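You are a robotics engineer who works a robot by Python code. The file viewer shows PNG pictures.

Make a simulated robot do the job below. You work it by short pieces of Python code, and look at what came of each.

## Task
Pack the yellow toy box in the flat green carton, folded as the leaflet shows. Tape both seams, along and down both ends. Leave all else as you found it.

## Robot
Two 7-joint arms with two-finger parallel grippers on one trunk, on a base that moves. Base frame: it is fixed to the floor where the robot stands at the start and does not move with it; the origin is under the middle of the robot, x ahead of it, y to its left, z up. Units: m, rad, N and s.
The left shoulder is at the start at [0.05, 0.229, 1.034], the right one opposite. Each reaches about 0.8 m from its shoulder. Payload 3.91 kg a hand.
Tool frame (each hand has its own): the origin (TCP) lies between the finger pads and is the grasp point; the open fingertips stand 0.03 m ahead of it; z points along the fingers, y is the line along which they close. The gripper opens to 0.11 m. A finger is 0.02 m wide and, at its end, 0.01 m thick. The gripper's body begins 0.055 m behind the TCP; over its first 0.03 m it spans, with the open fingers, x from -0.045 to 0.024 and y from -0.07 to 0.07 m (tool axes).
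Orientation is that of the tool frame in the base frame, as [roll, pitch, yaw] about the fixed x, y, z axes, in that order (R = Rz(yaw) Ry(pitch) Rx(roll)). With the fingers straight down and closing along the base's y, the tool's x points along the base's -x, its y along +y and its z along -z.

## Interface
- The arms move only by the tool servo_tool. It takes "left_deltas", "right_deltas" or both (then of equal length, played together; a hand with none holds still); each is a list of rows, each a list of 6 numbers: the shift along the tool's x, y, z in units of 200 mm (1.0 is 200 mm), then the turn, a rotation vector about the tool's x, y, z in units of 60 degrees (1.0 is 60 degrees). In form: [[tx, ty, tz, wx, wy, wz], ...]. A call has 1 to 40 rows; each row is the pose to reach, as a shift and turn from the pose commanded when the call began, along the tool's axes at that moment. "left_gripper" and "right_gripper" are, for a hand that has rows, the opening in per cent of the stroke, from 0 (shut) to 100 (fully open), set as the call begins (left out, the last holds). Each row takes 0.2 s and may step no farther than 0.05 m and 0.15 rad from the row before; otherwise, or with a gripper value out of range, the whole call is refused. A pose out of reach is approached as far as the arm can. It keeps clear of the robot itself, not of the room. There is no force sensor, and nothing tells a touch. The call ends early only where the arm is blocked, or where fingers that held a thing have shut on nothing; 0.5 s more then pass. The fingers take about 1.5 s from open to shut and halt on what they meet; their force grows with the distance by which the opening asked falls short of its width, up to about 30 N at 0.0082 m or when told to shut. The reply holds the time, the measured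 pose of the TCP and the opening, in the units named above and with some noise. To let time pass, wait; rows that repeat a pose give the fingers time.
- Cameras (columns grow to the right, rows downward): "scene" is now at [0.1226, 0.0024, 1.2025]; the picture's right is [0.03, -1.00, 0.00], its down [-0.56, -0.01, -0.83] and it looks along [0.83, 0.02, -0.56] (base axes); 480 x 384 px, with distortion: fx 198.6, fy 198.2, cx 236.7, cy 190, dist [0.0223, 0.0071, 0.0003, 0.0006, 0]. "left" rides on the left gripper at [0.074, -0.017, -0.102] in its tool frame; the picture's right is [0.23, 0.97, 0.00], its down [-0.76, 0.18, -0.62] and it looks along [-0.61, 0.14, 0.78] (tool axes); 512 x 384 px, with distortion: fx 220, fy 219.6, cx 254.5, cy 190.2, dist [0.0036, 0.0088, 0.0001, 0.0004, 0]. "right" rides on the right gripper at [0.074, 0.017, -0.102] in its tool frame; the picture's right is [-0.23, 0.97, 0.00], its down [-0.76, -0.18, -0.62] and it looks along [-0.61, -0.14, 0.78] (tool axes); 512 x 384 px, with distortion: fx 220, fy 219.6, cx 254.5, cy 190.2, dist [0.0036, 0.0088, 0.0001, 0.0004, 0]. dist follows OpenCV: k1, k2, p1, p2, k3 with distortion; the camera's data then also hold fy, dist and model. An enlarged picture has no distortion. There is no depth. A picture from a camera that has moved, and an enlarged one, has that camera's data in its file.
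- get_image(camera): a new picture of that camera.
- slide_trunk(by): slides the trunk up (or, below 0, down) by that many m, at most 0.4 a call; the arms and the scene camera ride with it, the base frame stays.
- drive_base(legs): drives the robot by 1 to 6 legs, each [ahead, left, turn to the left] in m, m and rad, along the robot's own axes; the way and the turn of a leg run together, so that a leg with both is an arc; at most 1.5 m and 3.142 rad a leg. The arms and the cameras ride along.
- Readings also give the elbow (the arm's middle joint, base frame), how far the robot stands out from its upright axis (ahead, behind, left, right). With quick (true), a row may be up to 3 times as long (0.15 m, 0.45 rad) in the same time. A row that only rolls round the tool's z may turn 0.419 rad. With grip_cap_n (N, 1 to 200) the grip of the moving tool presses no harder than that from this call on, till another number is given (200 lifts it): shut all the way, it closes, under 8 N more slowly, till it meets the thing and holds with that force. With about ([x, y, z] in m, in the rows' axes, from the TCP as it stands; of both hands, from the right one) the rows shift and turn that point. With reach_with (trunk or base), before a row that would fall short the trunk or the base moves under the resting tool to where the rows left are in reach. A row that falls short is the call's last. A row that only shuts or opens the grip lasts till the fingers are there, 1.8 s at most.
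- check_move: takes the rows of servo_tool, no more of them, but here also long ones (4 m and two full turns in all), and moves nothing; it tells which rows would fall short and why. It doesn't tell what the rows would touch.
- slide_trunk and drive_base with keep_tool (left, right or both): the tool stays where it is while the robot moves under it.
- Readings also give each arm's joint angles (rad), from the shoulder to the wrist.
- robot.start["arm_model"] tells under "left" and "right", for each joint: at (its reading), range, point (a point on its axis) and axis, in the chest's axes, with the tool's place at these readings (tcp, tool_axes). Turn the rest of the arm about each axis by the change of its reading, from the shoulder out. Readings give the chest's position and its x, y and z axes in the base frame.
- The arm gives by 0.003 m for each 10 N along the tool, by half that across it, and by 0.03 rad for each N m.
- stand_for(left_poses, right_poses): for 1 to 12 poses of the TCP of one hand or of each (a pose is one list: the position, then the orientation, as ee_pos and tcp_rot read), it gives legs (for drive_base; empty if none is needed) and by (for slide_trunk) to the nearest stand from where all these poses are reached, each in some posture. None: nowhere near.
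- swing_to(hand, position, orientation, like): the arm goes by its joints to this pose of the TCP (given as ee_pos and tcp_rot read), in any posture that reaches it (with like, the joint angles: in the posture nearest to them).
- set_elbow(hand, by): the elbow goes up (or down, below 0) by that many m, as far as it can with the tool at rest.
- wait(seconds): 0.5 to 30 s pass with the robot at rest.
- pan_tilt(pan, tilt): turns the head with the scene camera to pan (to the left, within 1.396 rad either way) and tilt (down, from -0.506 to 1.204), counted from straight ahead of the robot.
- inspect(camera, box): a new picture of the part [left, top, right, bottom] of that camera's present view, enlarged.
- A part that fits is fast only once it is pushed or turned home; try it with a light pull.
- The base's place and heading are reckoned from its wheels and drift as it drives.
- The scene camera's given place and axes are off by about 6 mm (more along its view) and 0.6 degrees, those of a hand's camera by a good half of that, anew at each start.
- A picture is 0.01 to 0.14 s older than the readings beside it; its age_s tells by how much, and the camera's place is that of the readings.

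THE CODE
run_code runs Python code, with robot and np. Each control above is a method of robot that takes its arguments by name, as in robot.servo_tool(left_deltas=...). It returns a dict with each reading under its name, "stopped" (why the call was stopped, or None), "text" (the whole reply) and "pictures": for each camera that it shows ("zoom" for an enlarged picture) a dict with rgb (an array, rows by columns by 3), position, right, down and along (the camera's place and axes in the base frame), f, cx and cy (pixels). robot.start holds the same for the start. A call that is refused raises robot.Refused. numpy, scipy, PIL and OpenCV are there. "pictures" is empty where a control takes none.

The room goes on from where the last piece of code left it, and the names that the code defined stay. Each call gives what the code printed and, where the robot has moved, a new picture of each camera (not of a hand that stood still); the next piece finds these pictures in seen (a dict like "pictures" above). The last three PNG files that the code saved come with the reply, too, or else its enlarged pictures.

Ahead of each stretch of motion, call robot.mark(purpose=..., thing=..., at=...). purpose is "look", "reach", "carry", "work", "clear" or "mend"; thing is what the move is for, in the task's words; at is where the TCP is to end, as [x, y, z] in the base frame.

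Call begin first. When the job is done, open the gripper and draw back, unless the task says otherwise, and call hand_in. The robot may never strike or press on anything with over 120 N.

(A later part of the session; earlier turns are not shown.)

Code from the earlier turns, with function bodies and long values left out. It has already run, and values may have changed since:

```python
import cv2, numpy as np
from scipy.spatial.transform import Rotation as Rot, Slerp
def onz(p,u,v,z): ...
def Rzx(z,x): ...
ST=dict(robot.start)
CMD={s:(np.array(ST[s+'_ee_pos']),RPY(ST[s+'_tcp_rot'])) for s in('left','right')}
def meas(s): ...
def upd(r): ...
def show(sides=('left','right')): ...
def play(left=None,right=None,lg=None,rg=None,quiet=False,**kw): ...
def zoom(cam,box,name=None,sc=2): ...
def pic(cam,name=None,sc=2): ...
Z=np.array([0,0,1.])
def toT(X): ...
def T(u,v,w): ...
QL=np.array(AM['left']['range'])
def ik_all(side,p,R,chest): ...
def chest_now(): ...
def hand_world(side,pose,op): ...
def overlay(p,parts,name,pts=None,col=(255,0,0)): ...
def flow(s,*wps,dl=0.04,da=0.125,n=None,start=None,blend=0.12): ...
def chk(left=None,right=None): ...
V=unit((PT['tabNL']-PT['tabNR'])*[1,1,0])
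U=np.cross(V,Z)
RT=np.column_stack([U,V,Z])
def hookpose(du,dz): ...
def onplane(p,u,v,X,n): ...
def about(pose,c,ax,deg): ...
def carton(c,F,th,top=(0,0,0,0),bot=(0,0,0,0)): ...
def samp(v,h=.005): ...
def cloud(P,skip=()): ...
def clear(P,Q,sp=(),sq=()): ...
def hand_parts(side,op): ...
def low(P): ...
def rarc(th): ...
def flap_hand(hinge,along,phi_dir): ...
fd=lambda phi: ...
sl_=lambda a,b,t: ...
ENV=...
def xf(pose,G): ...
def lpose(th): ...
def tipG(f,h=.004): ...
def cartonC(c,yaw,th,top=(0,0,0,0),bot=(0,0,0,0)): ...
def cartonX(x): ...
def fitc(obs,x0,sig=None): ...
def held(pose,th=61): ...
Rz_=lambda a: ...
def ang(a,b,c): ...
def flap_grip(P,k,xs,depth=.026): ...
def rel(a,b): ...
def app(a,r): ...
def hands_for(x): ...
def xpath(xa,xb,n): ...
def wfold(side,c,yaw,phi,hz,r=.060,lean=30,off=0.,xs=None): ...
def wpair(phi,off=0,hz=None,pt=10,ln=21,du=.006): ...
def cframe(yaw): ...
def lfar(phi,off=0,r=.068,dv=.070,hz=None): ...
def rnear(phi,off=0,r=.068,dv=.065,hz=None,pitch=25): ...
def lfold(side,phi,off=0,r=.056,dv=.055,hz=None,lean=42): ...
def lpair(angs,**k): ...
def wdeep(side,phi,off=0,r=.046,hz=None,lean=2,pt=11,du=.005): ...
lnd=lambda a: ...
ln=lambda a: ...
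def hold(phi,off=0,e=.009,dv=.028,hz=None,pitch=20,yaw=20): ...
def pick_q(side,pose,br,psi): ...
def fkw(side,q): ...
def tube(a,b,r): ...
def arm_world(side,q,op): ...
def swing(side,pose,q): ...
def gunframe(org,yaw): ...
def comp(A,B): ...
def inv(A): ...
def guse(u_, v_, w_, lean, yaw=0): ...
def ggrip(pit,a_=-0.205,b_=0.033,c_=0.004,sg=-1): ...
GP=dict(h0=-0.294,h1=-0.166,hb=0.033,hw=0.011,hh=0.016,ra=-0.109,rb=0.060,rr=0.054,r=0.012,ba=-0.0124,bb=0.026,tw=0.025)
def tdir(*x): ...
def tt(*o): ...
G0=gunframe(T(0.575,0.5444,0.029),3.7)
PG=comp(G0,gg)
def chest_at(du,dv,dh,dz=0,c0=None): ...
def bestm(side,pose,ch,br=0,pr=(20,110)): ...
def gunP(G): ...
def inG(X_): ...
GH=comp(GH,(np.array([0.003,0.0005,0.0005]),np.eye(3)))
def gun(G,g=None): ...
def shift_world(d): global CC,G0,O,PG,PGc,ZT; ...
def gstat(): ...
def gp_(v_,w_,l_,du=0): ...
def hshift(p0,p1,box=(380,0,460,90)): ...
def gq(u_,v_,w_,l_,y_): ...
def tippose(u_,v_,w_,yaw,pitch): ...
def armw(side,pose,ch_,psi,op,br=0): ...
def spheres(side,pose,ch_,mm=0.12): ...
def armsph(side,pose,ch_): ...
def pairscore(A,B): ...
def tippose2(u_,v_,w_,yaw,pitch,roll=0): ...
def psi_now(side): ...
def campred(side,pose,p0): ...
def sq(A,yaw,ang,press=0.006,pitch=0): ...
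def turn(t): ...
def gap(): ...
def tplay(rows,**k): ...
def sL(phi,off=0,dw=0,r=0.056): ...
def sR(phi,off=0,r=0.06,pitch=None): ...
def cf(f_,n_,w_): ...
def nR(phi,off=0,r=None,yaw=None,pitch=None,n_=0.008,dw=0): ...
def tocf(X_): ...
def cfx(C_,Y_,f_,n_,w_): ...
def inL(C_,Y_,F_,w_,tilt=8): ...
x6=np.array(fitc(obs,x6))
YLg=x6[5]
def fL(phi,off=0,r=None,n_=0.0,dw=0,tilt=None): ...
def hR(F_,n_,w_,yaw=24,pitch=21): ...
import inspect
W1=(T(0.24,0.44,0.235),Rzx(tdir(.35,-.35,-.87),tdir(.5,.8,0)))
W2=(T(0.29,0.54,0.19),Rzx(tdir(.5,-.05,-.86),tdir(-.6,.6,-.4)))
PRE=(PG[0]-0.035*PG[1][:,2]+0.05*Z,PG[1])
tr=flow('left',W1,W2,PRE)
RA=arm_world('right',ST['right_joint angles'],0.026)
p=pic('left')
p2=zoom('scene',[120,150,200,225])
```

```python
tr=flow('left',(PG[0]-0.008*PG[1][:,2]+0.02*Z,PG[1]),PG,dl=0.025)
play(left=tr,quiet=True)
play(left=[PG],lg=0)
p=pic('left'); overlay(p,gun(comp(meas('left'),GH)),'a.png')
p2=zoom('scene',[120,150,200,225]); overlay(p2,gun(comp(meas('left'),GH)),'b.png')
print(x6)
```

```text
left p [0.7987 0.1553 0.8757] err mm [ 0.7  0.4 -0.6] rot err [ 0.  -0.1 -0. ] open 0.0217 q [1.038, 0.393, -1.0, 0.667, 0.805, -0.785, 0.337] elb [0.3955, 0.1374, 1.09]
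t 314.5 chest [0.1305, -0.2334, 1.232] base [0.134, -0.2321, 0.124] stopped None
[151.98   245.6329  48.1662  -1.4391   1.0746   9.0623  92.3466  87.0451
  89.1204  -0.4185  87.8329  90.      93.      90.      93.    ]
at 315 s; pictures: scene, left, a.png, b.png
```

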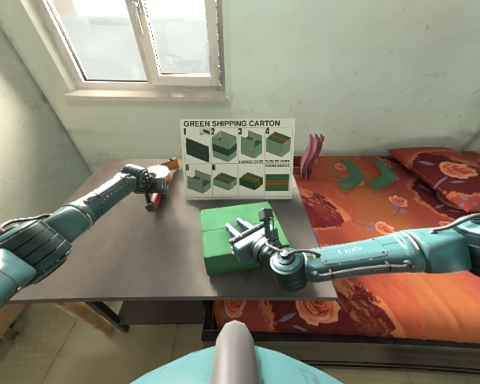

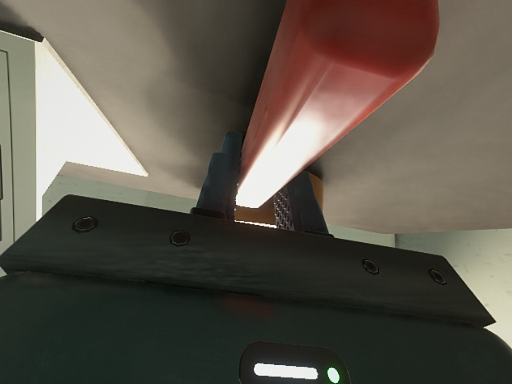

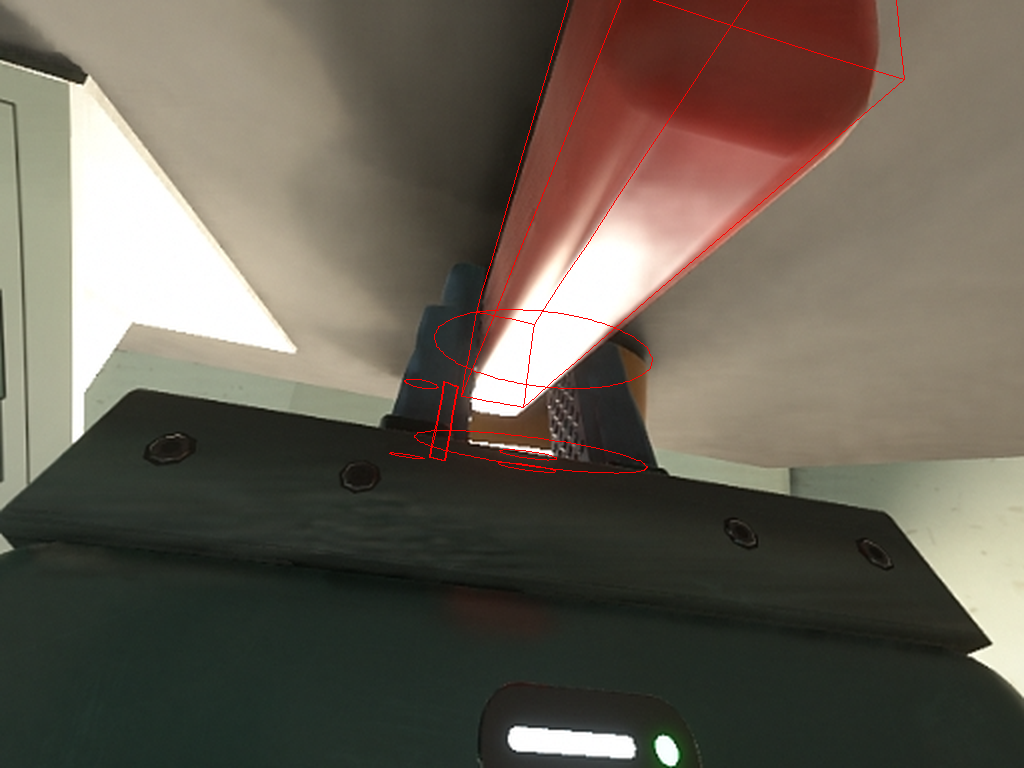

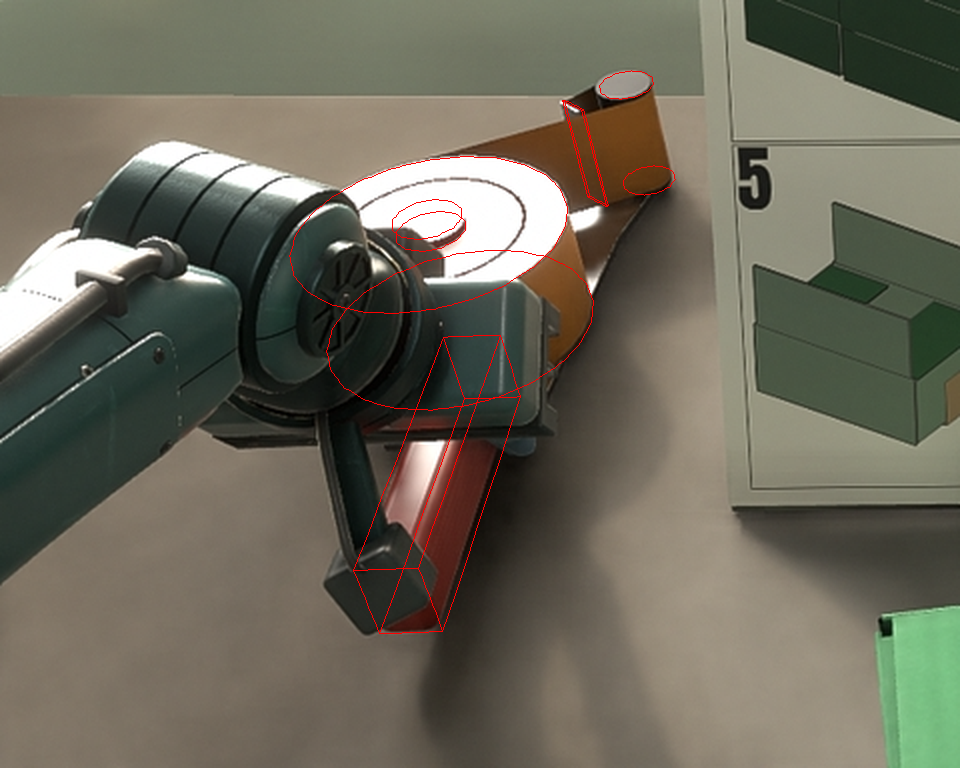

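```python
def gc(F_,n_,w_,l_,y_=0): return gq(*cf(F_,n_,w_),l_,YLg+y_)
H1=meas('right')
H2=hR(-0.055,0.0,0.0945)
keys=[('A',gc(0,-0.1255,0.035,-47,2),H1),('B',gc(0,-0.1255,0.10,-44,2),H1),('C',gc(0,-0.10,0.11,-20),H1),('D',gc(0,-0.06,0.107,-8),H1),
      ('E',gc(0,0,0.107,-6),H2),('F',gc(0,0.1135,0.107,18),H2),('G',gc(0,0.1255,0.09,58,2),H2),('H',gc(0,0.1255,0.035,58,2),H2),('I',gc(0,0.14,0.04,37,2),H2)]
res=[]
for du in (0.0,-0.03,-0.06,-0.09):
  for dv in (0,-0.08,-0.14,-0.18,-0.22,-0.26,-0.30):
    for dh in (-20,-10,0,10):
      for dz in (0.03,0,-0.04,-0.08):
        ch=chest_at(du,dv,dh,dz); Rr={id(H1):armsph('right',H1,ch),id(H2):armsph('right',H2,ch)}
        sc=[]
        for k,P,H in keys:
            s=pairscore(armsph('left',P,ch),Rr[id(H)]); sc.append(s)
            if s[0]<-0.02: break
        res.append((min(s[0] for s in sc),du,dv,dh,dz,sc))
res.sort(key=lambda r:-r[0])
for r in res[:20]: print(r)
print([ (k,pairscore(armsph('left',P,chest_now()),armsph('right',H,chest_now()))) for k,P,H in keys])
```

```text
(0.033, 0.0, -0.22, -10, -0.08, [(0.033, 132, 78), (0.035, 132, 87), (0.035, 105, 87), (0.035, 96, 87), (0.033, 87, 69), (0.033, 51, 69), (0.033, -21, 69), (0.033, -30, 69), (0.033, -3, 69)])
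(0.032, 0.0, -0.22, -10, -0.04, [(0.034, 132, 78), (0.036, 132, 87), (0.036, 114, 87), (0.036, 96, 87), (0.033, 87, 78), (0.032, 33, 78), (0.033, -30, 78), (0.033, 78, 78), (0.033, -3, 78)])
(0.031, -0.03, -0.22, -10, -0.04, [(0.031, 123, 87), (0.031, 123, 87), (0.031, 105, 87), (0.031, 87, 87), (0.055, 87, 87), (0.054, 33, 87), (0.062, -3, 87), (0.062, 87, 87), (0.062, 15, 87)])
(0.031, -0.03, -0.22, -10, -0.08, [(0.031, 123, 87), (0.032, 123, 87), (0.032, 105, 87), (0.032, 87, 87), (0.055, 87, 78), (0.06, 51, 87), (0.06, -12, 87), (0.06, 96, 87), (0.06, 15, 87)])
(0.028, 0.0, -0.26, 0, -0.08, [(0.028, 123, 60), (0.038, 123, 69), (0.047, 105, 87), (0.047, 87, 87), (0.051, 78, 78), (0.051, 42, 78), (0.051, -12, 78), (0.051, 105, 78), (0.051, 15, 78)])
(0.028, -0.03, -0.22, -10, 0, [(0.028, 114, 87), (0.028, 123, 87), (0.028, 105, 87), (0.028, 87, 87), (0.055, 87, 96), (0.049, 15, 87), (0.062, 87, 96), (0.062, 78, 96), (0.062, 24, 96)])
(0.026, 0.0, -0.22, -10, 0, [(0.033, 132, 87), (0.035, 132, 87), (0.035, 114, 87), (0.035, 96, 87), (0.032, 87, 87), (0.026, 15, 87), (0.032, -21, 87), (0.032, 42, 87), (0.032, 6, 87)])
(0.026, 0.0, -0.26, 0, -0.04, [(0.026, 123, 69), (0.036, 123, 69), (0.047, 105, 87), (0.047, 87, 87), (0.051, 78, 87), (0.051, 33, 87), (0.051, 15, 87), (0.051, 96, 87), (0.051, 24, 87)])
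(0.026, -0.06, -0.22, -10, -0.08, [(0.026, 123, 87), (0.026, 114, 87), (0.026, 96, 87), (0.026, 78, 87), (0.055, 87, 78), (0.058, 42, 87), (0.058, -12, 87), (0.058, 6, 87), (0.058, 15, 87)])
(0.025, 0.0, -0.22, -10, 0.03, [(0.032, 123, 96), (0.032, 132, 96), (0.032, 114, 96), (0.032, 96, 96), (0.032, 78, 96), (0.025, 6, 87), (0.032, 42, 96), (0.032, 60, 96), (0.032, 6, 96)])
(0.025, 0.0, -0.26, 0, 0.03, [(0.025, 114, 78), (0.034, 123, 87), (0.041, 105, 87), (0.041, 78, 87), (0.05, 69, 96), (0.05, 24, 96), (0.05, 96, 96), (0.05, 51, 96), (0.05, 42, 96)])
(0.024, -0.03, -0.22, -10, 0.03, [(0.024, 114, 87), (0.024, 114, 87), (0.024, 96, 87), (0.024, 78, 87), (0.055, 87, 96), (0.048, 15, 96), (0.059, 78, 96), (0.059, 69, 96), (0.059, 24, 96)])
(0.023, 0.0, -0.26, 0, 0, [(0.023, 114, 78), (0.035, 123, 78), (0.045, 105, 87), (0.045, 87, 87), (0.05, 78, 87), (0.05, 24, 87), (0.05, 96, 87), (0.05, 87, 87), (0.05, 33, 87)])
(0.023, -0.06, -0.22, -10, -0.04, [(0.023, 123, 87), (0.023, 105, 87), (0.023, 96, 87), (0.023, 78, 87), (0.055, 87, 78), (0.058, 33, 87), (0.058, -3, 87), (0.058, 87, 87), (0.058, 15, 87)])
(0.022, -0.03, -0.26, 0, -0.08, [(0.022, 123, 51), (0.039, 114, 69), (0.046, 96, 87), (0.046, 78, 87), (0.055, 78, 69), (0.071, 42, 87), (0.071, 15, 87), (0.071, 114, 87), (0.071, 33, 87)])
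(0.02, -0.03, -0.26, 0, 0, [(0.02, 114, 69), (0.038, 114, 78), (0.041, 96, 87), (0.041, 69, 87), (0.055, 69, 87), (0.07, 33, 96), (0.07, 105, 96), (0.07, 96, 96), (0.07, 51, 96)])
(0.02, -0.06, -0.14, -20, -0.04, [(0.02, 123, 60), (0.04, 123, 87), (0.04, 105, 87), (0.04, 96, 87), (0.055, 96, 78), (0.025, 33, 69), (0.078, -30, 87), (0.078, 60, 87), (0.059, -3, 78)])
(0.02, -0.06, -0.14, -20, -0.08, [(0.02, 132, 60), (0.042, 123, 87), (0.042, 114, 87), (0.042, 96, 87), (0.055, 96, 69), (0.037, 51, 60), (0.077, -12, 87), (0.077, -21, 87), (0.056, 6, 69)])
(0.019, -0.03, -0.18, -20, -0.08, [(0.019, 123, 87), (0.019, 123, 87), (0.019, 105, 87), (0.019, 96, 87), (0.051, 96, 87), (0.028, 60, 69), (0.051, -30, 87), (0.051, -30, 87), (0.051, 6, 87)])
(0.019, -0.03, -0.26, 0, -0.04, [(0.019, 123, 60), (0.039, 114, 78), (0.044, 96, 87), (0.044, 78, 87), (0.055, 78, 78), (0.071, 33, 87), (0.071, 114, 87), (0.071, 105, 87), (0.071, 42, 87)])
[('A', (-1, 0, 0)), ('B', (-1, 0, 0)), ('C', (-0.074, 87, 6)), ('D', (0.034, 87, 42)), ('E', (0.049, 96, 60)), ('F', (0.034, 51, 42)), ('G', (0.028, -3, 42)), ('H', (0.049, 6, 60)), ('I', (0.014, 6, 42))]
at 315 s; pictures: none, as the robot has not moved
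```

```python
res=[]
for du in (0.0,-0.012,-0.025):
  for dv in (-0.19,-0.21,-0.23,-0.25):
    for dh in (-13,-10,-7,-4):
      for dz in (0,-0.05):
        ch=chest_at(du,dv,dh,dz); Rr={id(H1):armsph('right',H1,ch),id(H2):armsph('right',H2,ch)}
        sc=[pairscore(armsph('left',P,ch),Rr[id(H)]) for k,P,H in keys]
        res.append((min(s[0] for s in sc),du,dv,dh,dz,sc))
res.sort(key=lambda r:-r[0])
for r in res[:12]: print(r)
print({k:v for k,v in ST.items() if 'out' in k or 'stand' in k})
p=pic('scene','a.png')
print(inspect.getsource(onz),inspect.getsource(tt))
for px in [(410,682),(600,735),(800,745),(250,662)]: print(px,np.round(toT(onz(p,*px,0.0)),3))
```

```text
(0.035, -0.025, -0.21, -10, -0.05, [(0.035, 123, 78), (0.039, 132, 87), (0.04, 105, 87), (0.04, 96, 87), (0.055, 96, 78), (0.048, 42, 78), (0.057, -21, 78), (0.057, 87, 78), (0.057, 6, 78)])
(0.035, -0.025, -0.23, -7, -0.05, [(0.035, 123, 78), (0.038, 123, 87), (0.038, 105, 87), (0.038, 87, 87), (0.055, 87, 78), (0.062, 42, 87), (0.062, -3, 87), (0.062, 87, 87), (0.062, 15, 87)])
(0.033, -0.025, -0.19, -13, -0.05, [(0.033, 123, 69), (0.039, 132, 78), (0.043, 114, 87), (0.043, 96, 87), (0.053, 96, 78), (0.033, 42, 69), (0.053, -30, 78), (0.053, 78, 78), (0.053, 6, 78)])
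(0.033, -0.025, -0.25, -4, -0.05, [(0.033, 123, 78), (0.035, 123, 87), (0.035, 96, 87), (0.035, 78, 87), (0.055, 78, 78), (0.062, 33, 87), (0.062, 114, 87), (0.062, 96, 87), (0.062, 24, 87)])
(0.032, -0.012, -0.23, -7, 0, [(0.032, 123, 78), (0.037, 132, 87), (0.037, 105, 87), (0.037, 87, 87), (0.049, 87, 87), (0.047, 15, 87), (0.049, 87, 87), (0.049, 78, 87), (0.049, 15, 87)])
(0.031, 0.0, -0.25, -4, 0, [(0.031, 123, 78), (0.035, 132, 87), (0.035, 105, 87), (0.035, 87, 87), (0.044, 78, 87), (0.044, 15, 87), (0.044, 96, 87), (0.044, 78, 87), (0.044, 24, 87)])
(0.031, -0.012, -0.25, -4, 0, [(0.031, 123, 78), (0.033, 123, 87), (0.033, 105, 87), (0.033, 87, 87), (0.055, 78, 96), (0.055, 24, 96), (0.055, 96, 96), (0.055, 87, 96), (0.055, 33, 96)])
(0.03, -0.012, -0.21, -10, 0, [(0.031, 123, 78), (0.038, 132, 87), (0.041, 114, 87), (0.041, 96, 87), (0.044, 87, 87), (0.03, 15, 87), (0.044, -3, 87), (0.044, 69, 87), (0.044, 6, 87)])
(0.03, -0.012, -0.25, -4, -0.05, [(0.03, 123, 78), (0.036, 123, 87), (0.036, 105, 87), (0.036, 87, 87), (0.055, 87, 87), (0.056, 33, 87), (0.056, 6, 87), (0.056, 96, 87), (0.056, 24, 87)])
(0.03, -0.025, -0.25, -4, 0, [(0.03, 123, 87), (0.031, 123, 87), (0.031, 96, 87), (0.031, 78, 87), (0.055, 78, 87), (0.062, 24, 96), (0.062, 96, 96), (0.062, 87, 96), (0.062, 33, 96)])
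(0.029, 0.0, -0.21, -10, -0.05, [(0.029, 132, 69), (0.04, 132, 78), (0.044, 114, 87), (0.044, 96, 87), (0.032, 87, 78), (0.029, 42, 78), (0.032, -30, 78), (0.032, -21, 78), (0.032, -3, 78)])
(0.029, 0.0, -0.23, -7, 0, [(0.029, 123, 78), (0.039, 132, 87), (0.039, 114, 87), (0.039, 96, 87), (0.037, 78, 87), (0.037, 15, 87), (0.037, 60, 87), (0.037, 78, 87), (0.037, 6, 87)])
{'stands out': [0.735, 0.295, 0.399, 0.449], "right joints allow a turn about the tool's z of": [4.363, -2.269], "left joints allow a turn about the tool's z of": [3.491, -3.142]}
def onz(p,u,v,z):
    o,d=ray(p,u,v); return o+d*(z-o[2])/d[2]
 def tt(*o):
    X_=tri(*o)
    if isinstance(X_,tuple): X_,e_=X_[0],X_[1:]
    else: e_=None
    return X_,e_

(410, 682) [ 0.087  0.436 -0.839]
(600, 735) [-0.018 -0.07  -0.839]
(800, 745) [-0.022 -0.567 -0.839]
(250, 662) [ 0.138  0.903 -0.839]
at 315 s; pictures: a.png
```

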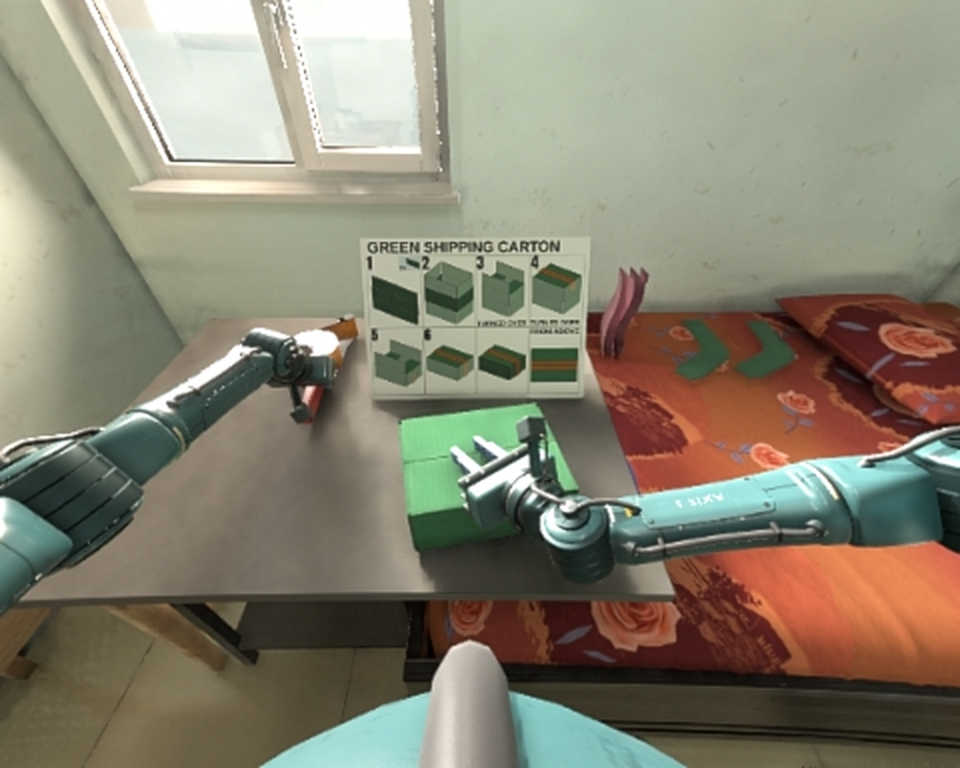

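```python
du,dv,dh=-0.022,-0.24,-5.5
ch0=chest_now(); ch1=chest_at(du,dv,dh,0)
def rel(P,ca,cb):  # pose P fixed to chest ca, expressed when the chest is cb
    return comp(cb,comp(inv(ca),P))
Pafter=gc(0.025,-0.155,0.175,0,-4)
Pbef=rel(Pafter,ch1,ch0)
print('roller before',tocf(comp(Pbef,GH)[0]),toT(comp(Pbef,GH)[0]),'tcp',toT(Pbef[0]))
x7=np.array(x6); x7[7:11]=[87,89,87,88]
CP=cartonX(x7); print(CP.keys(), {k:np.round(np.array([tocf(a) for a in v])[:,2].max(),4) for k,v in CP.items()})
def so(a,b,t): return Rot.from_rotvec(Rot.from_matrix(b@a.T).as_rotvec()*t).as_matrix()@a
w=[(PG[0]+0.05*Z,PG[1]),(T(0.28,0.595,0.20),so(PG[1],Pbef[1],0.25)),(T(0.21,0.57,0.33),so(PG[1],Pbef[1],0.75)),Pbef]
trc=flow('left',*w); print(len(trc)); chk(left=trc)
RA=arm_world('right',ST['right_joint angles'],0.026)
for p in trc[::2]+[trc[-1]]:
    G=gunP(comp(p,GH))
    print(np.round(toT(p[0]),3),np.round(toT(comp(p,GH)[0]),3),clear(G,{'leaf':ENV['leaf']}),clear(G,{'table':ENV['table']}),clear(G,RA),bestm('left',p,ch0))
print('base shift')
for t in np.linspace(0,1,9):
    ch=chest_at(du*t,dv*t,dh*t,0); P=rel(Pbef,ch0,ch)
    ql=ik_all('left',*P,ch)[0][0,int((75+30)/3)]
    out=[]
    for ps in (80,100,115):
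        qr=ik_all('right',*H1,ch)[0][0,int((ps+30)/3)]
        RAt=arm_world('right',qr,0.026); 
        RAt={k:(v-ch0[0])@ch0[1]@ch[1].T+ch[0] for k,v in RAt.items()}
        LA=arm_world('left',ql,0.022); LA={k:(v-ch0[0])@ch0[1]@ch[1].T+ch[0] for k,v in LA.items()}
        out.append((clear(gunP(comp(P,GH)),RAt),clear(LA,RAt)))
    print(round(t,2),tocf(comp(P,GH)[0]),out,np.round(qr,2))
```

```text
roller before [0.0821 0.1357 0.1727] [0.2117 0.3926 0.1727] tcp [0.2087 0.3582 0.3746]
dict_keys(['w0', 't0', 'b0', 'w1', 't1', 'b1', 'w2', 't2', 'b2', 'w3', 't3', 'b3']) {'w0': np.float64(0.0985), 't0': np.float64(0.1039), 'b0': np.float64(0.0064), 'w1': np.float64(0.0948), 't1': np.float64(0.0976), 'b1': np.float64(0.0126), 'w2': np.float64(0.095), 't2': np.float64(0.1038), 'b2': np.float64(0.0046), 'w3': np.float64(0.0895), 't3': np.float64(0.0971), 'b3': np.float64(0.011)}
28
every row is in reach
[0.373 0.564 0.056] [0.577 0.544 0.046] >60 17 plate/table >60 (0.7, 36)
[0.356 0.57  0.107] [0.557 0.531 0.092] >60 >60 >60 (0.97, 69)
[0.327 0.58  0.143] [0.518 0.511 0.115] 47 tape/leaf >60 >60 (1.04, 87)
[0.298 0.589 0.178] [0.475 0.496 0.132] 21 tape/leaf >60 >60 (0.96, 90)
[0.276 0.594 0.208] [0.434 0.481 0.141] 0 roller/leaf >60 >60 (0.9, 93)
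[0.265 0.59  0.228] [0.401 0.465 0.139] 7 roller/leaf >60 >60 (0.83, 93)
[0.254 0.586 0.249] [0.366 0.457 0.135] 32 roller/leaf >60 >60 (0.78, 96)
[0.243 0.582 0.269] [0.331 0.458 0.132] >60 >60 >60 (0.71, 93)
[0.232 0.578 0.29 ] [0.296 0.466 0.131] >60 >60 >60 (0.64, 90)
[0.221 0.574 0.31 ] [0.264 0.481 0.133] >60 >60 >60 (0.58, 84)
[0.211 0.564 0.33 ] [0.237 0.497 0.138] >60 >60 >60 (0.52, 84)
[0.21  0.502 0.344] [0.223 0.464 0.143] >60 >60 >60 (0.5, 90)
[0.209 0.436 0.358] [0.214 0.431 0.154] >60 >60 >60 (0.53, 99)
[0.209 0.37  0.372] [0.212 0.398 0.169] >60 >60 >60 (0.61, 108)
[0.209 0.358 0.375] [0.212 0.393 0.173] >60 >60 >60 (0.62, 108)
base shift
0.0 [0.0822 0.1357 0.1728] [('>60', '>60'), ('>60', '>60'), ('>60', '>60')] [ 1.3   0.54 -2.03  2.01 -0.34 -0.98 -1.3 ]
0.12 [0.0753 0.0998 0.1728] [('>60', '>60'), ('>60', '>60'), ('>60', '>60')] [ 1.27  0.44 -1.99  1.94 -0.29 -1.   -1.34]
0.25 [0.0683 0.0638 0.1728] [('>60', '>60'), ('>60', '>60'), ('>60', '>60')] [ 1.25  0.34 -1.96  1.87 -0.24 -1.01 -1.37]
0.38 [0.0612 0.0279 0.1728] [('55 roller/f+tip', '>60'), ('55 roller/f+tip', '>60'), ('55 roller/f+tip', '>60')] [ 1.24  0.24 -1.93  1.79 -0.21 -1.01 -1.4 ]
0.5 [ 0.054  -0.0081  0.1728] [('48 roller/f+', '>60'), ('48 roller/f+', '>60'), ('48 roller/f+', '>60')] [ 1.22  0.13 -1.9   1.69 -0.17 -1.01 -1.42]
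0.62 [ 0.0468 -0.044   0.1728] [('53 roller/f+', '>60'), ('53 roller/f+', '>60'), ('53 roller/f+', '>60')] [ 1.2   0.03 -1.89  1.59 -0.15 -0.99 -1.45]
0.75 [ 0.0394 -0.08    0.1728] [('54 roller/rail', '>60'), ('54 roller/rail', '>60'), ('54 roller/rail', '>60')] [ 1.19 -0.08 -1.87  1.47 -0.12 -0.97 -1.47]
0.88 [ 0.032  -0.1159  0.1728] [('>60', '>60'), ('>60', '>60'), ('>60', '>60')] [ 1.17 -0.19 -1.86  1.34 -0.1  -0.94 -1.49]
1.0 [ 0.0245 -0.1519  0.1728] [('>60', '>60'), ('>60', '>60'), ('>60', '>60')] [ 1.15 -0.3  -1.85  1.2  -0.09 -0.89 -1.5 ]
at 315 s; pictures: scene
```

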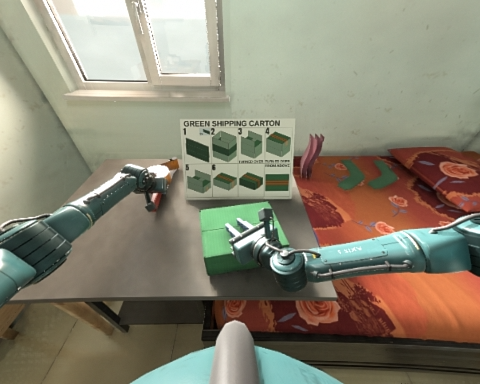

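```python
w=[(PG[0]+0.05*Z,PG[1]),(T(0.265,0.61,0.20),so(PG[1],Pbef[1],0.16)),(T(0.20,0.58,0.32),so(PG[1],Pbef[1],0.62)),Pbef]
trc=flow('left',*w); print(len(trc)); chk(left=trc)
for p in trc[::2]+[trc[-1]]:
    G=gunP(comp(p,GH))
    print(np.round(toT(p[0]),3),np.round(toT(comp(p,GH)[0]),3),clear(G,{'leaf':ENV['leaf']}),clear(G,{'table':ENV['table']}),clear(G,CP),clear(G,RA),bestm('left',p,ch0))
p=pic('scene'); overlay(p,{'leaf':ENV['leaf']},'a.png')
```

```text
28
every row is in reach
[0.373 0.564 0.056] [0.577 0.544 0.046] >60 17 plate/table >60 >60 (0.7, 36)
[0.344 0.577 0.118] [0.544 0.538 0.103] >60 >60 >60 >60 (1.07, 81)
[0.293 0.598 0.171] [0.484 0.531 0.144] 53 roller/leaf >60 >60 >60 (0.99, 90)
[0.26  0.608 0.209] [0.437 0.516 0.165] 29 roller/leaf >60 >60 >60 (0.89, 90)
[0.249 0.602 0.23 ] [0.408 0.491 0.165] 27 roller/leaf >60 >60 >60 (0.81, 90)
[0.238 0.597 0.251] [0.375 0.473 0.162] 40 roller/leaf >60 >60 >60 (0.74, 90)
[0.226 0.592 0.271] [0.34  0.464 0.159] >60 >60 >60 >60 (0.67, 90)
[0.215 0.587 0.292] [0.304 0.463 0.156] >60 >60 >60 >60 (0.6, 87)
[0.204 0.582 0.312] [0.27  0.469 0.155] >60 >60 >60 >60 (0.54, 84)
[0.201 0.551 0.327] [0.246 0.457 0.151] >60 >60 >60 >60 (0.5, 87)
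[0.203 0.505 0.339] [0.23  0.436 0.147] >60 >60 >60 >60 (0.5, 93)
[0.205 0.459 0.35 ] [0.218 0.42  0.149] >60 >60 59 roller/t2 >60 (0.51, 96)
[0.207 0.412 0.361] [0.212 0.407 0.157] >60 >60 59 roller/t2 >60 (0.55, 102)
[0.208 0.366 0.373] [0.211 0.395 0.17 ] >60 >60 >60 >60 (0.61, 108)
[0.209 0.358 0.375] [0.212 0.393 0.173] >60 >60 >60 >60 (0.62, 108)
at 315 s; pictures: scene, a.png
```

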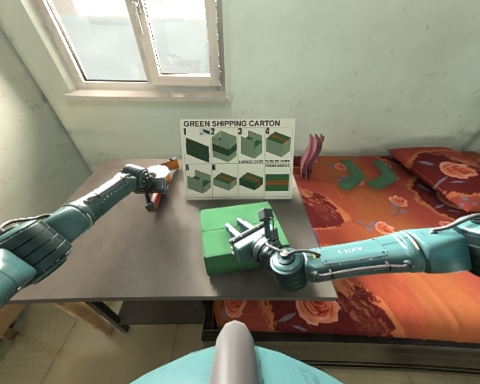

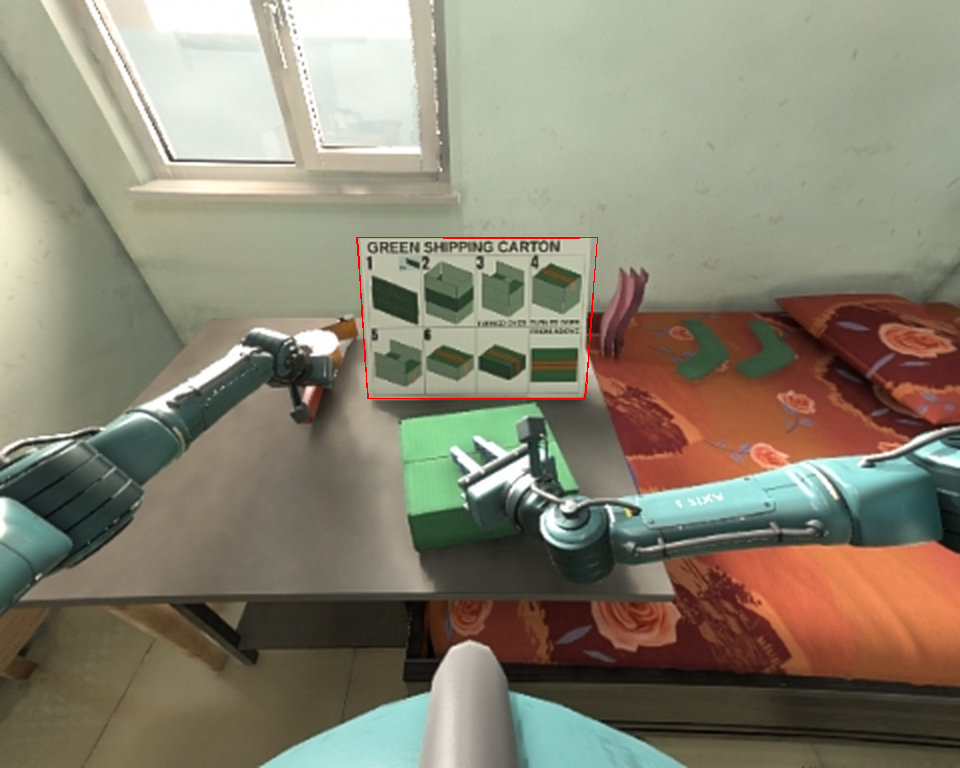

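```python
w=[(PG[0]+0.05*Z,PG[1]),(T(0.26,0.615,0.20),so(PG[1],Pbef[1],0.13)),(T(0.195,0.585,0.32),so(PG[1],Pbef[1],0.62)),Pbef]
trc=flow('left',*w)
cl=[clear(gunP(comp(p,GH)),{'leaf':ENV['leaf']}) for p in trc]; print([c for c in cl if c!='>60'])
if chk(left=trc):
    robot.mark(purpose='carry',thing='tape gun',at=[float(x) for x in gc(0,-0.14,0.05,-47,2)[0]])
    play(left=trc)
    show(['right']); print(psi_now('left'),psi_now('right'))
    p=pic('scene'); overlay(p,gun(comp(meas('left'),GH)),'a.png')
    p=pic('right'); overlay(p,gun(comp(meas('left'),GH)),'b.png')
```

```text
['55 roller/leaf', '43 roller/leaf', '35 roller/leaf', '35 roller/leaf', '39 roller/leaf', '45 roller/leaf', '55 roller/leaf']
every row is in reach
left p [ 0.6581 -0.0696  1.2112] err mm [-0.9 -0.3 -2.7] rot err [-0.1 -0.2  0.3] open 0.0217 q [1.723, 0.497, -1.443, 1.894, 0.813, -1.677, -1.669] elb [0.4118, 0.1647, 1.2745]
t 320.6 chest [0.1298, -0.2333, 1.2289] base [0.134, -0.232, 0.124] stopped None
right p [ 0.5922 -0.1825  0.9537] err mm [-6.2 -1.2 14.3] rot err [ 0.1 -0.6 -0.3] open 0.0261 q [1.187, 0.585, -1.897, 2.016, -0.323, -0.949, -1.436] elb [0.4765, -0.5774, 1.1245]
t 320.6 chest [0.1298, -0.2333, 1.2289] base [0.134, -0.232, 0.124] stopped None
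(0, 84) (0, 108)
at 321 s; pictures: scene, left, a.png, b.png
```

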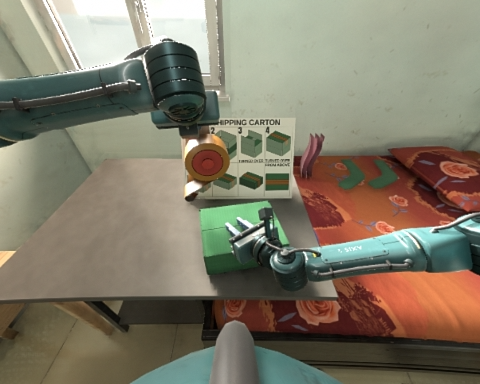

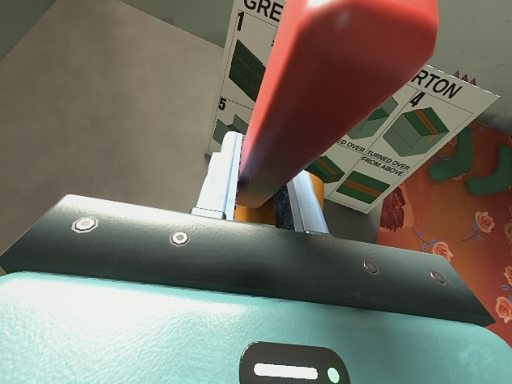

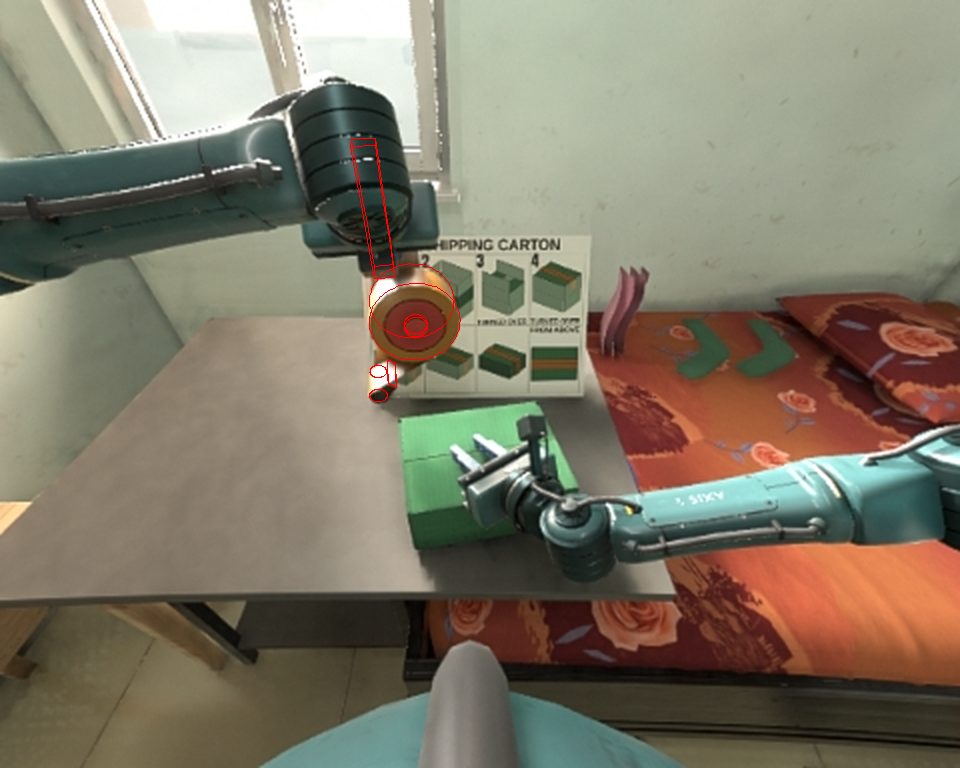

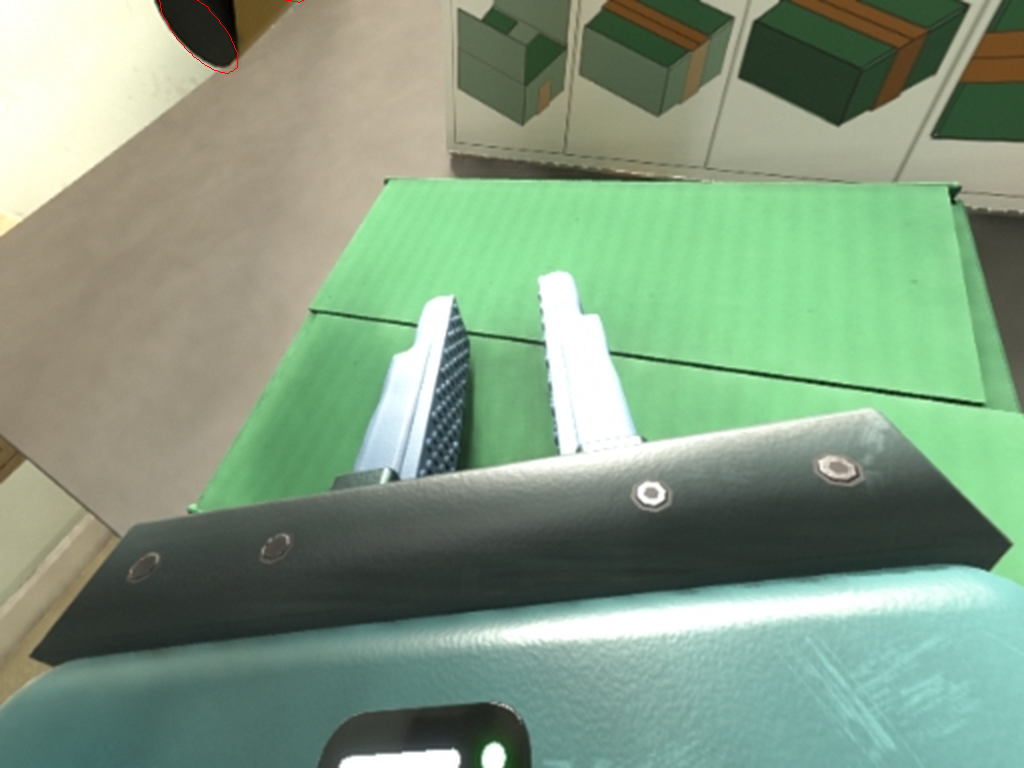

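```python
pr0=pic('right'); Rm0=meas('right')
hd=0.124+np.radians(dh)/2
d=du*U+dv*V
leg=[float(d[0]*np.cos(hd)+d[1]*np.sin(hd)),float(-d[0]*np.sin(hd)+d[1]*np.cos(hd)),float(np.radians(dh))]
print(leg)
offL=comp(inv(meas('left')),CMD['left'])
r=robot.drive_base(legs=[leg],keep_tool='right'); upd(r); print(r['stopped'])
CMD['left']=comp(meas('left'),offL)
show(); print(psi_now('left'),psi_now('right'))
print('right moved',np.round(RT.T@(meas('right')[0]-Rm0[0])*1000,1))
p=pic('scene'); overlay(p,{**gun(comp(meas('left'),GH)),'leaf':ENV['leaf']},'a.png')
pr1=pic('right','b.png')
```

```text
[-0.011723241735256788, -0.2407209288849159, -0.09599310885968812]
None
left p [ 0.6807 -0.3666  1.212 ] err mm [-0.9 -0.2 -2.7] rot err [-0.1 -0.2  0.3] open 0.0217 q [1.721, 0.496, -1.447, 1.894, 0.81, -1.677, -1.667] elb [0.4603, -0.1064, 1.2755]
right p [ 0.5937 -0.1838  0.9531] err mm [-4.7 -2.5 13.7] rot err [ 0.3 -0.5 -0.5] open 0.0261 q [1.103, -0.302, -1.805, 1.185, -0.117, -0.89, -1.555] elb [0.4531, -0.5856, 1.097]
t 326.0 chest [0.1392, -0.4764, 1.2318] base [0.1412, -0.4713, 0.027] stopped None
(0, 84) (0, 111)
right moved [ 1.3 -1.5 -0.6]
at 326 s; pictures: scene, left, a.png, b.png
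```

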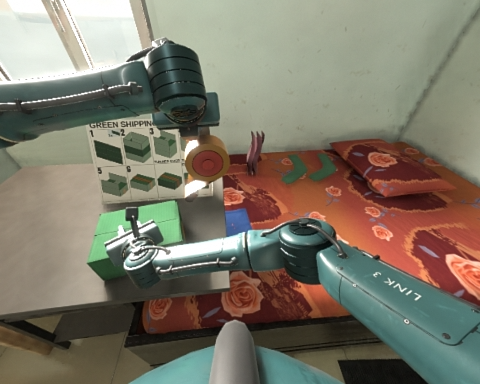

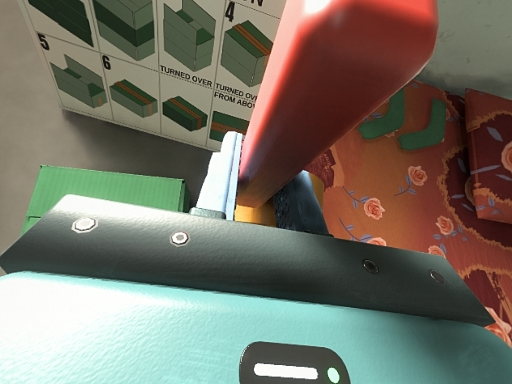

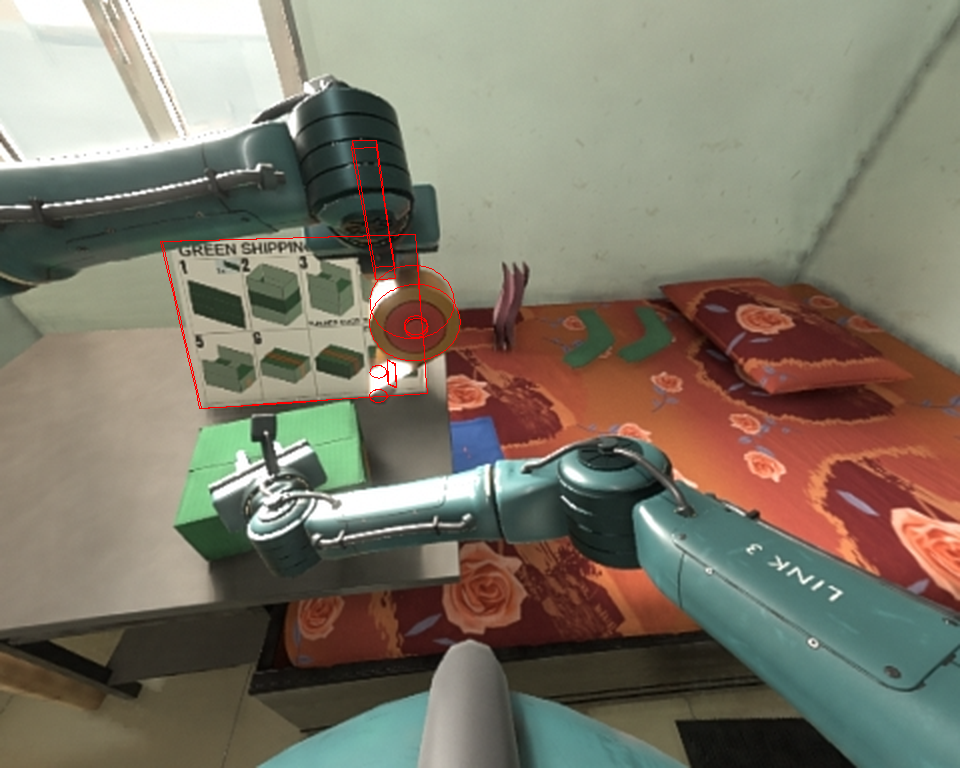

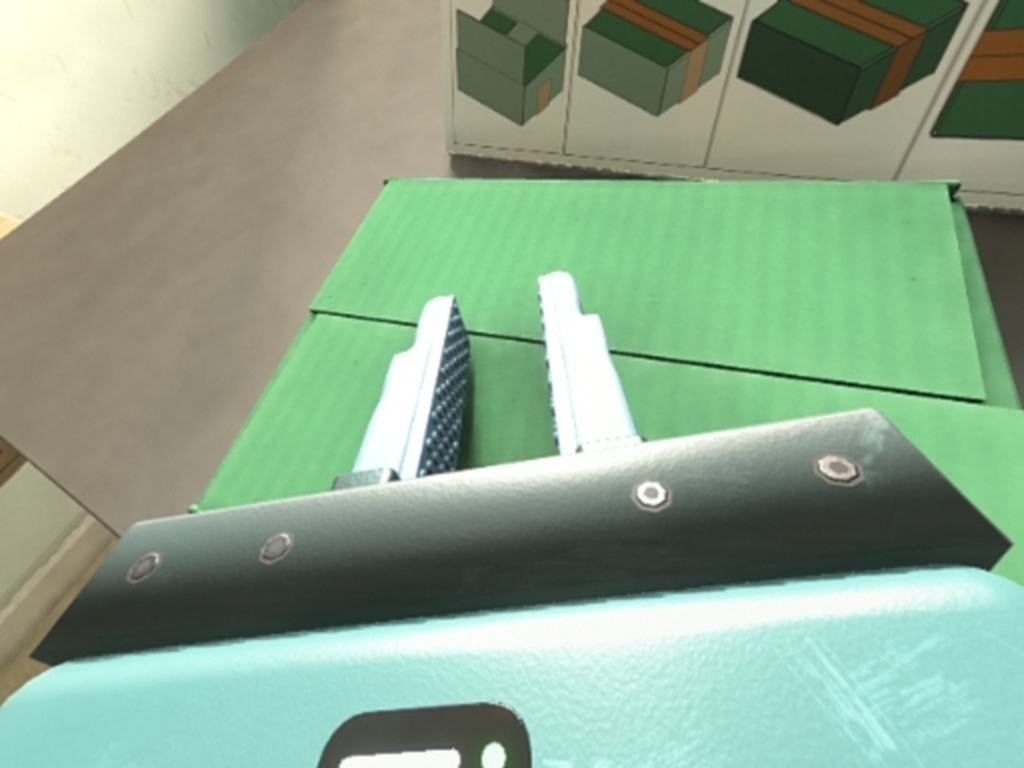

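```python
shift_world(RT@np.array([0.0013,-0.0015,0]))
CMD['right']=meas('right'); H1=meas('right'); ch=chest_now()
CP=cartonX(x7)
qR,elR=ik_all('right',*H1,ch)
for ps in (111,99,87,78,69,60):
    j=int((ps+30)/3); RAp=arm_world('right',qR[0,j],0.026)
    out=[]
    for P in (gc(0,-0.1255,0.035,-47,2),gc(0,-0.145,0.045,-47,2)):
        for pl in (111,120,129):
            ql=pick_q('left',P,0,pl); out.append(clear(arm_world('left',ql,0.022),RAp))
    print(ps,np.round(elR[j],3),np.round(qR[0,j],2),clear(RAp,{'table':ENV['table']}),out,clear(gunP(comp(P,GH)),RAp))
for P in (gc(0,-0.1255,0.035,-47,2),gc(0,-0.145,0.045,-47,2),gc(0,-0.145,0.10,-44,2)):
    for pl in (99,111,120,129): print(pl,np.round(pick_q('left',P,0,pl),2))
    print(clear(gunP(comp(P,GH)),{'table':ENV['table']}),clear(gunP(comp(P,GH)),CP))
```

```text
111 [ 0.45  -0.586  1.099] [ 1.11 -0.3  -1.82  1.18 -0.11 -0.89 -1.54] >60 ['1 fore/fore', '1 fore/fore', '0 fore/fore', '0 fore/fore', '0 fore/fore', '0 fore/fore'] >60
99 [ 0.436 -0.592  1.071] [ 0.99 -0.28 -1.68  1.18 -0.19 -0.87 -1.69] >60 ['5 fore/fore', '12 fore/fore', '17 fore/fore', '8 fore/fore', '14 fore/fore', '19 fore/fore'] >60
87 [ 0.417 -0.594  1.045] [ 0.87 -0.28 -1.54  1.18 -0.26 -0.85 -1.85] >60 ['20 fore/fore', '29 fore/fore', '35 fore/fore', '26 fore/fore', '34 fore/fore', '40 fore/fore'] >60
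78 [ 0.401 -0.592  1.028] [ 0.78 -0.29 -1.43  1.18 -0.31 -0.82 -1.96] >60 ['31 fore/fore', '41 fore/fore', '49 fore/fore', '38 fore/fore', '47 fore/fore', '55 fore/fore'] >60
69 [ 0.382 -0.588  1.013] [ 0.7  -0.3  -1.32  1.18 -0.36 -0.79 -2.08] >60 ['33 upper/wrist', '52 fore/fore', '>60', '41 upper/wrist', '59 fore/fore', '>60'] >60
60 [ 0.362 -0.582  1.   ] [ 0.61 -0.33 -1.22  1.18 -0.41 -0.76 -2.2 ] >60 ['33 upper/wrist', '53 upper/wrist', '>60', '41 upper/wrist', '59 upper/wrist', '>60'] >60
99 [ 1.23 -0.21 -1.69  1.03  0.27 -1.92 -2.08]
111 [ 1.33 -0.23 -1.85  1.03  0.49 -1.88 -1.98]
120 [ 1.4  -0.26 -1.97  1.03  0.64 -1.84 -1.91]
129 [ 1.47 -0.29 -2.09  1.03  0.79 -1.79 -1.85]
0 plate/table 0 roller/w1
99 [ 1.25 -0.29 -1.69  0.92  0.29 -1.89 -2.1 ]
111 [ 1.34 -0.31 -1.85  0.92  0.51 -1.86 -2.01]
120 [ 1.41 -0.33 -1.97  0.92  0.66 -1.82 -1.95]
129 [ 1.48 -0.36 -2.09  0.92  0.82 -1.77 -1.9 ]
0 plate/table 16 roller/w1
99 [ 1.42 -0.21 -1.69  1.11  0.46 -1.97 -2.07]
111 [ 1.53 -0.24 -1.84  1.11  0.67 -1.91 -1.97]
120 [ 1.6  -0.26 -1.96  1.11  0.82 -1.85 -1.9 ]
129 [ 1.68 -0.3  -2.07  1.11  0.97 -1.79 -1.85]
58 plate/table 18 roller/w1
at 326 s; pictures: none, as the robot has not moved
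```

```python
robot.mark(purpose='work',thing='green carton (hold top flaps)',at=[float(x) for x in H1[0]])
r=robot.set_elbow(hand='right',by=-0.08); upd(r); print(r['stopped'])
CMD['right']=meas('right'); print('moved',np.round(RT.T@(meas('right')[0]-H1[0])*1000,1),psi_now('right'))
Hm=meas('right')
HP=(Hm[0]-0.011*Z+0.003*U,Hm[1])
play(right=flow('right',HP,n=3))
print('moved',np.round(RT.T@(meas('right')[0]-H1[0])*1000,1),psi_now('right'))
pr1=pic('right','b.png')
Ppre=gc(0,-0.146,0.085,-45,2); q1=pick_q('left',Ppre,0,120); q0=np.array(ST['left_joint angles'])
RA=arm_world('right',ST['right_joint angles'],0.026)
for t in np.linspace(0,1,9):
    q=q0+(q1-q0)*t; P=fkw('left',q)[0]; G=gunP(comp(P,GH))
    print(tocf(comp(P,GH)[0]),clear(G,CP),clear(G,RA),clear(arm_world('left',q,0.022),RA),clear(G,{'table':ENV['table'],'leaf':ENV['leaf']}))
```

```text
None
moved [0.2 3.3 3. ] (0, 72)
right p [ 0.5941 -0.1811  0.9535] err mm [-2.4 -1.   8.4] rot err [-0.  -0.   0.1] open 0.0261 q [0.728, -0.304, -1.36, 1.173, -0.349, -0.792, -2.035] elb [0.3886, -0.5854, 1.0176]
t 327.8 chest [0.1389, -0.4766, 1.2327] base [0.1412, -0.4713, 0.027] stopped None
moved [0.7 2.6 0.4] (0, 72)
[ 0.0242 -0.155   0.1709] >60 >60 >60 >60
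[ 0.0223 -0.1535  0.1437] 47 roller/t0 >60 >60 >60
[ 0.0196 -0.1505  0.1204] 32 roller/t0 >60 >60 >60
[ 0.0165 -0.1466  0.1015] 23 roller/w1 >60 >60 >60
[ 0.0133 -0.1427  0.0877] 17 roller/w1 >60 >60 >60
[ 0.0101 -0.1396  0.0789] 14 roller/w1 >60 >60 55 plate/table
[ 0.007  -0.1383  0.0754] 13 roller/w1 >60 >60 45 plate/table
[ 0.0036 -0.1392  0.0767] 14 roller/w1 >60 >60 40 plate/table
[-0.0005 -0.143   0.0827] 18 roller/w1 >60 >60 42 plate/table
at 328 s; pictures: scene, b.png
```

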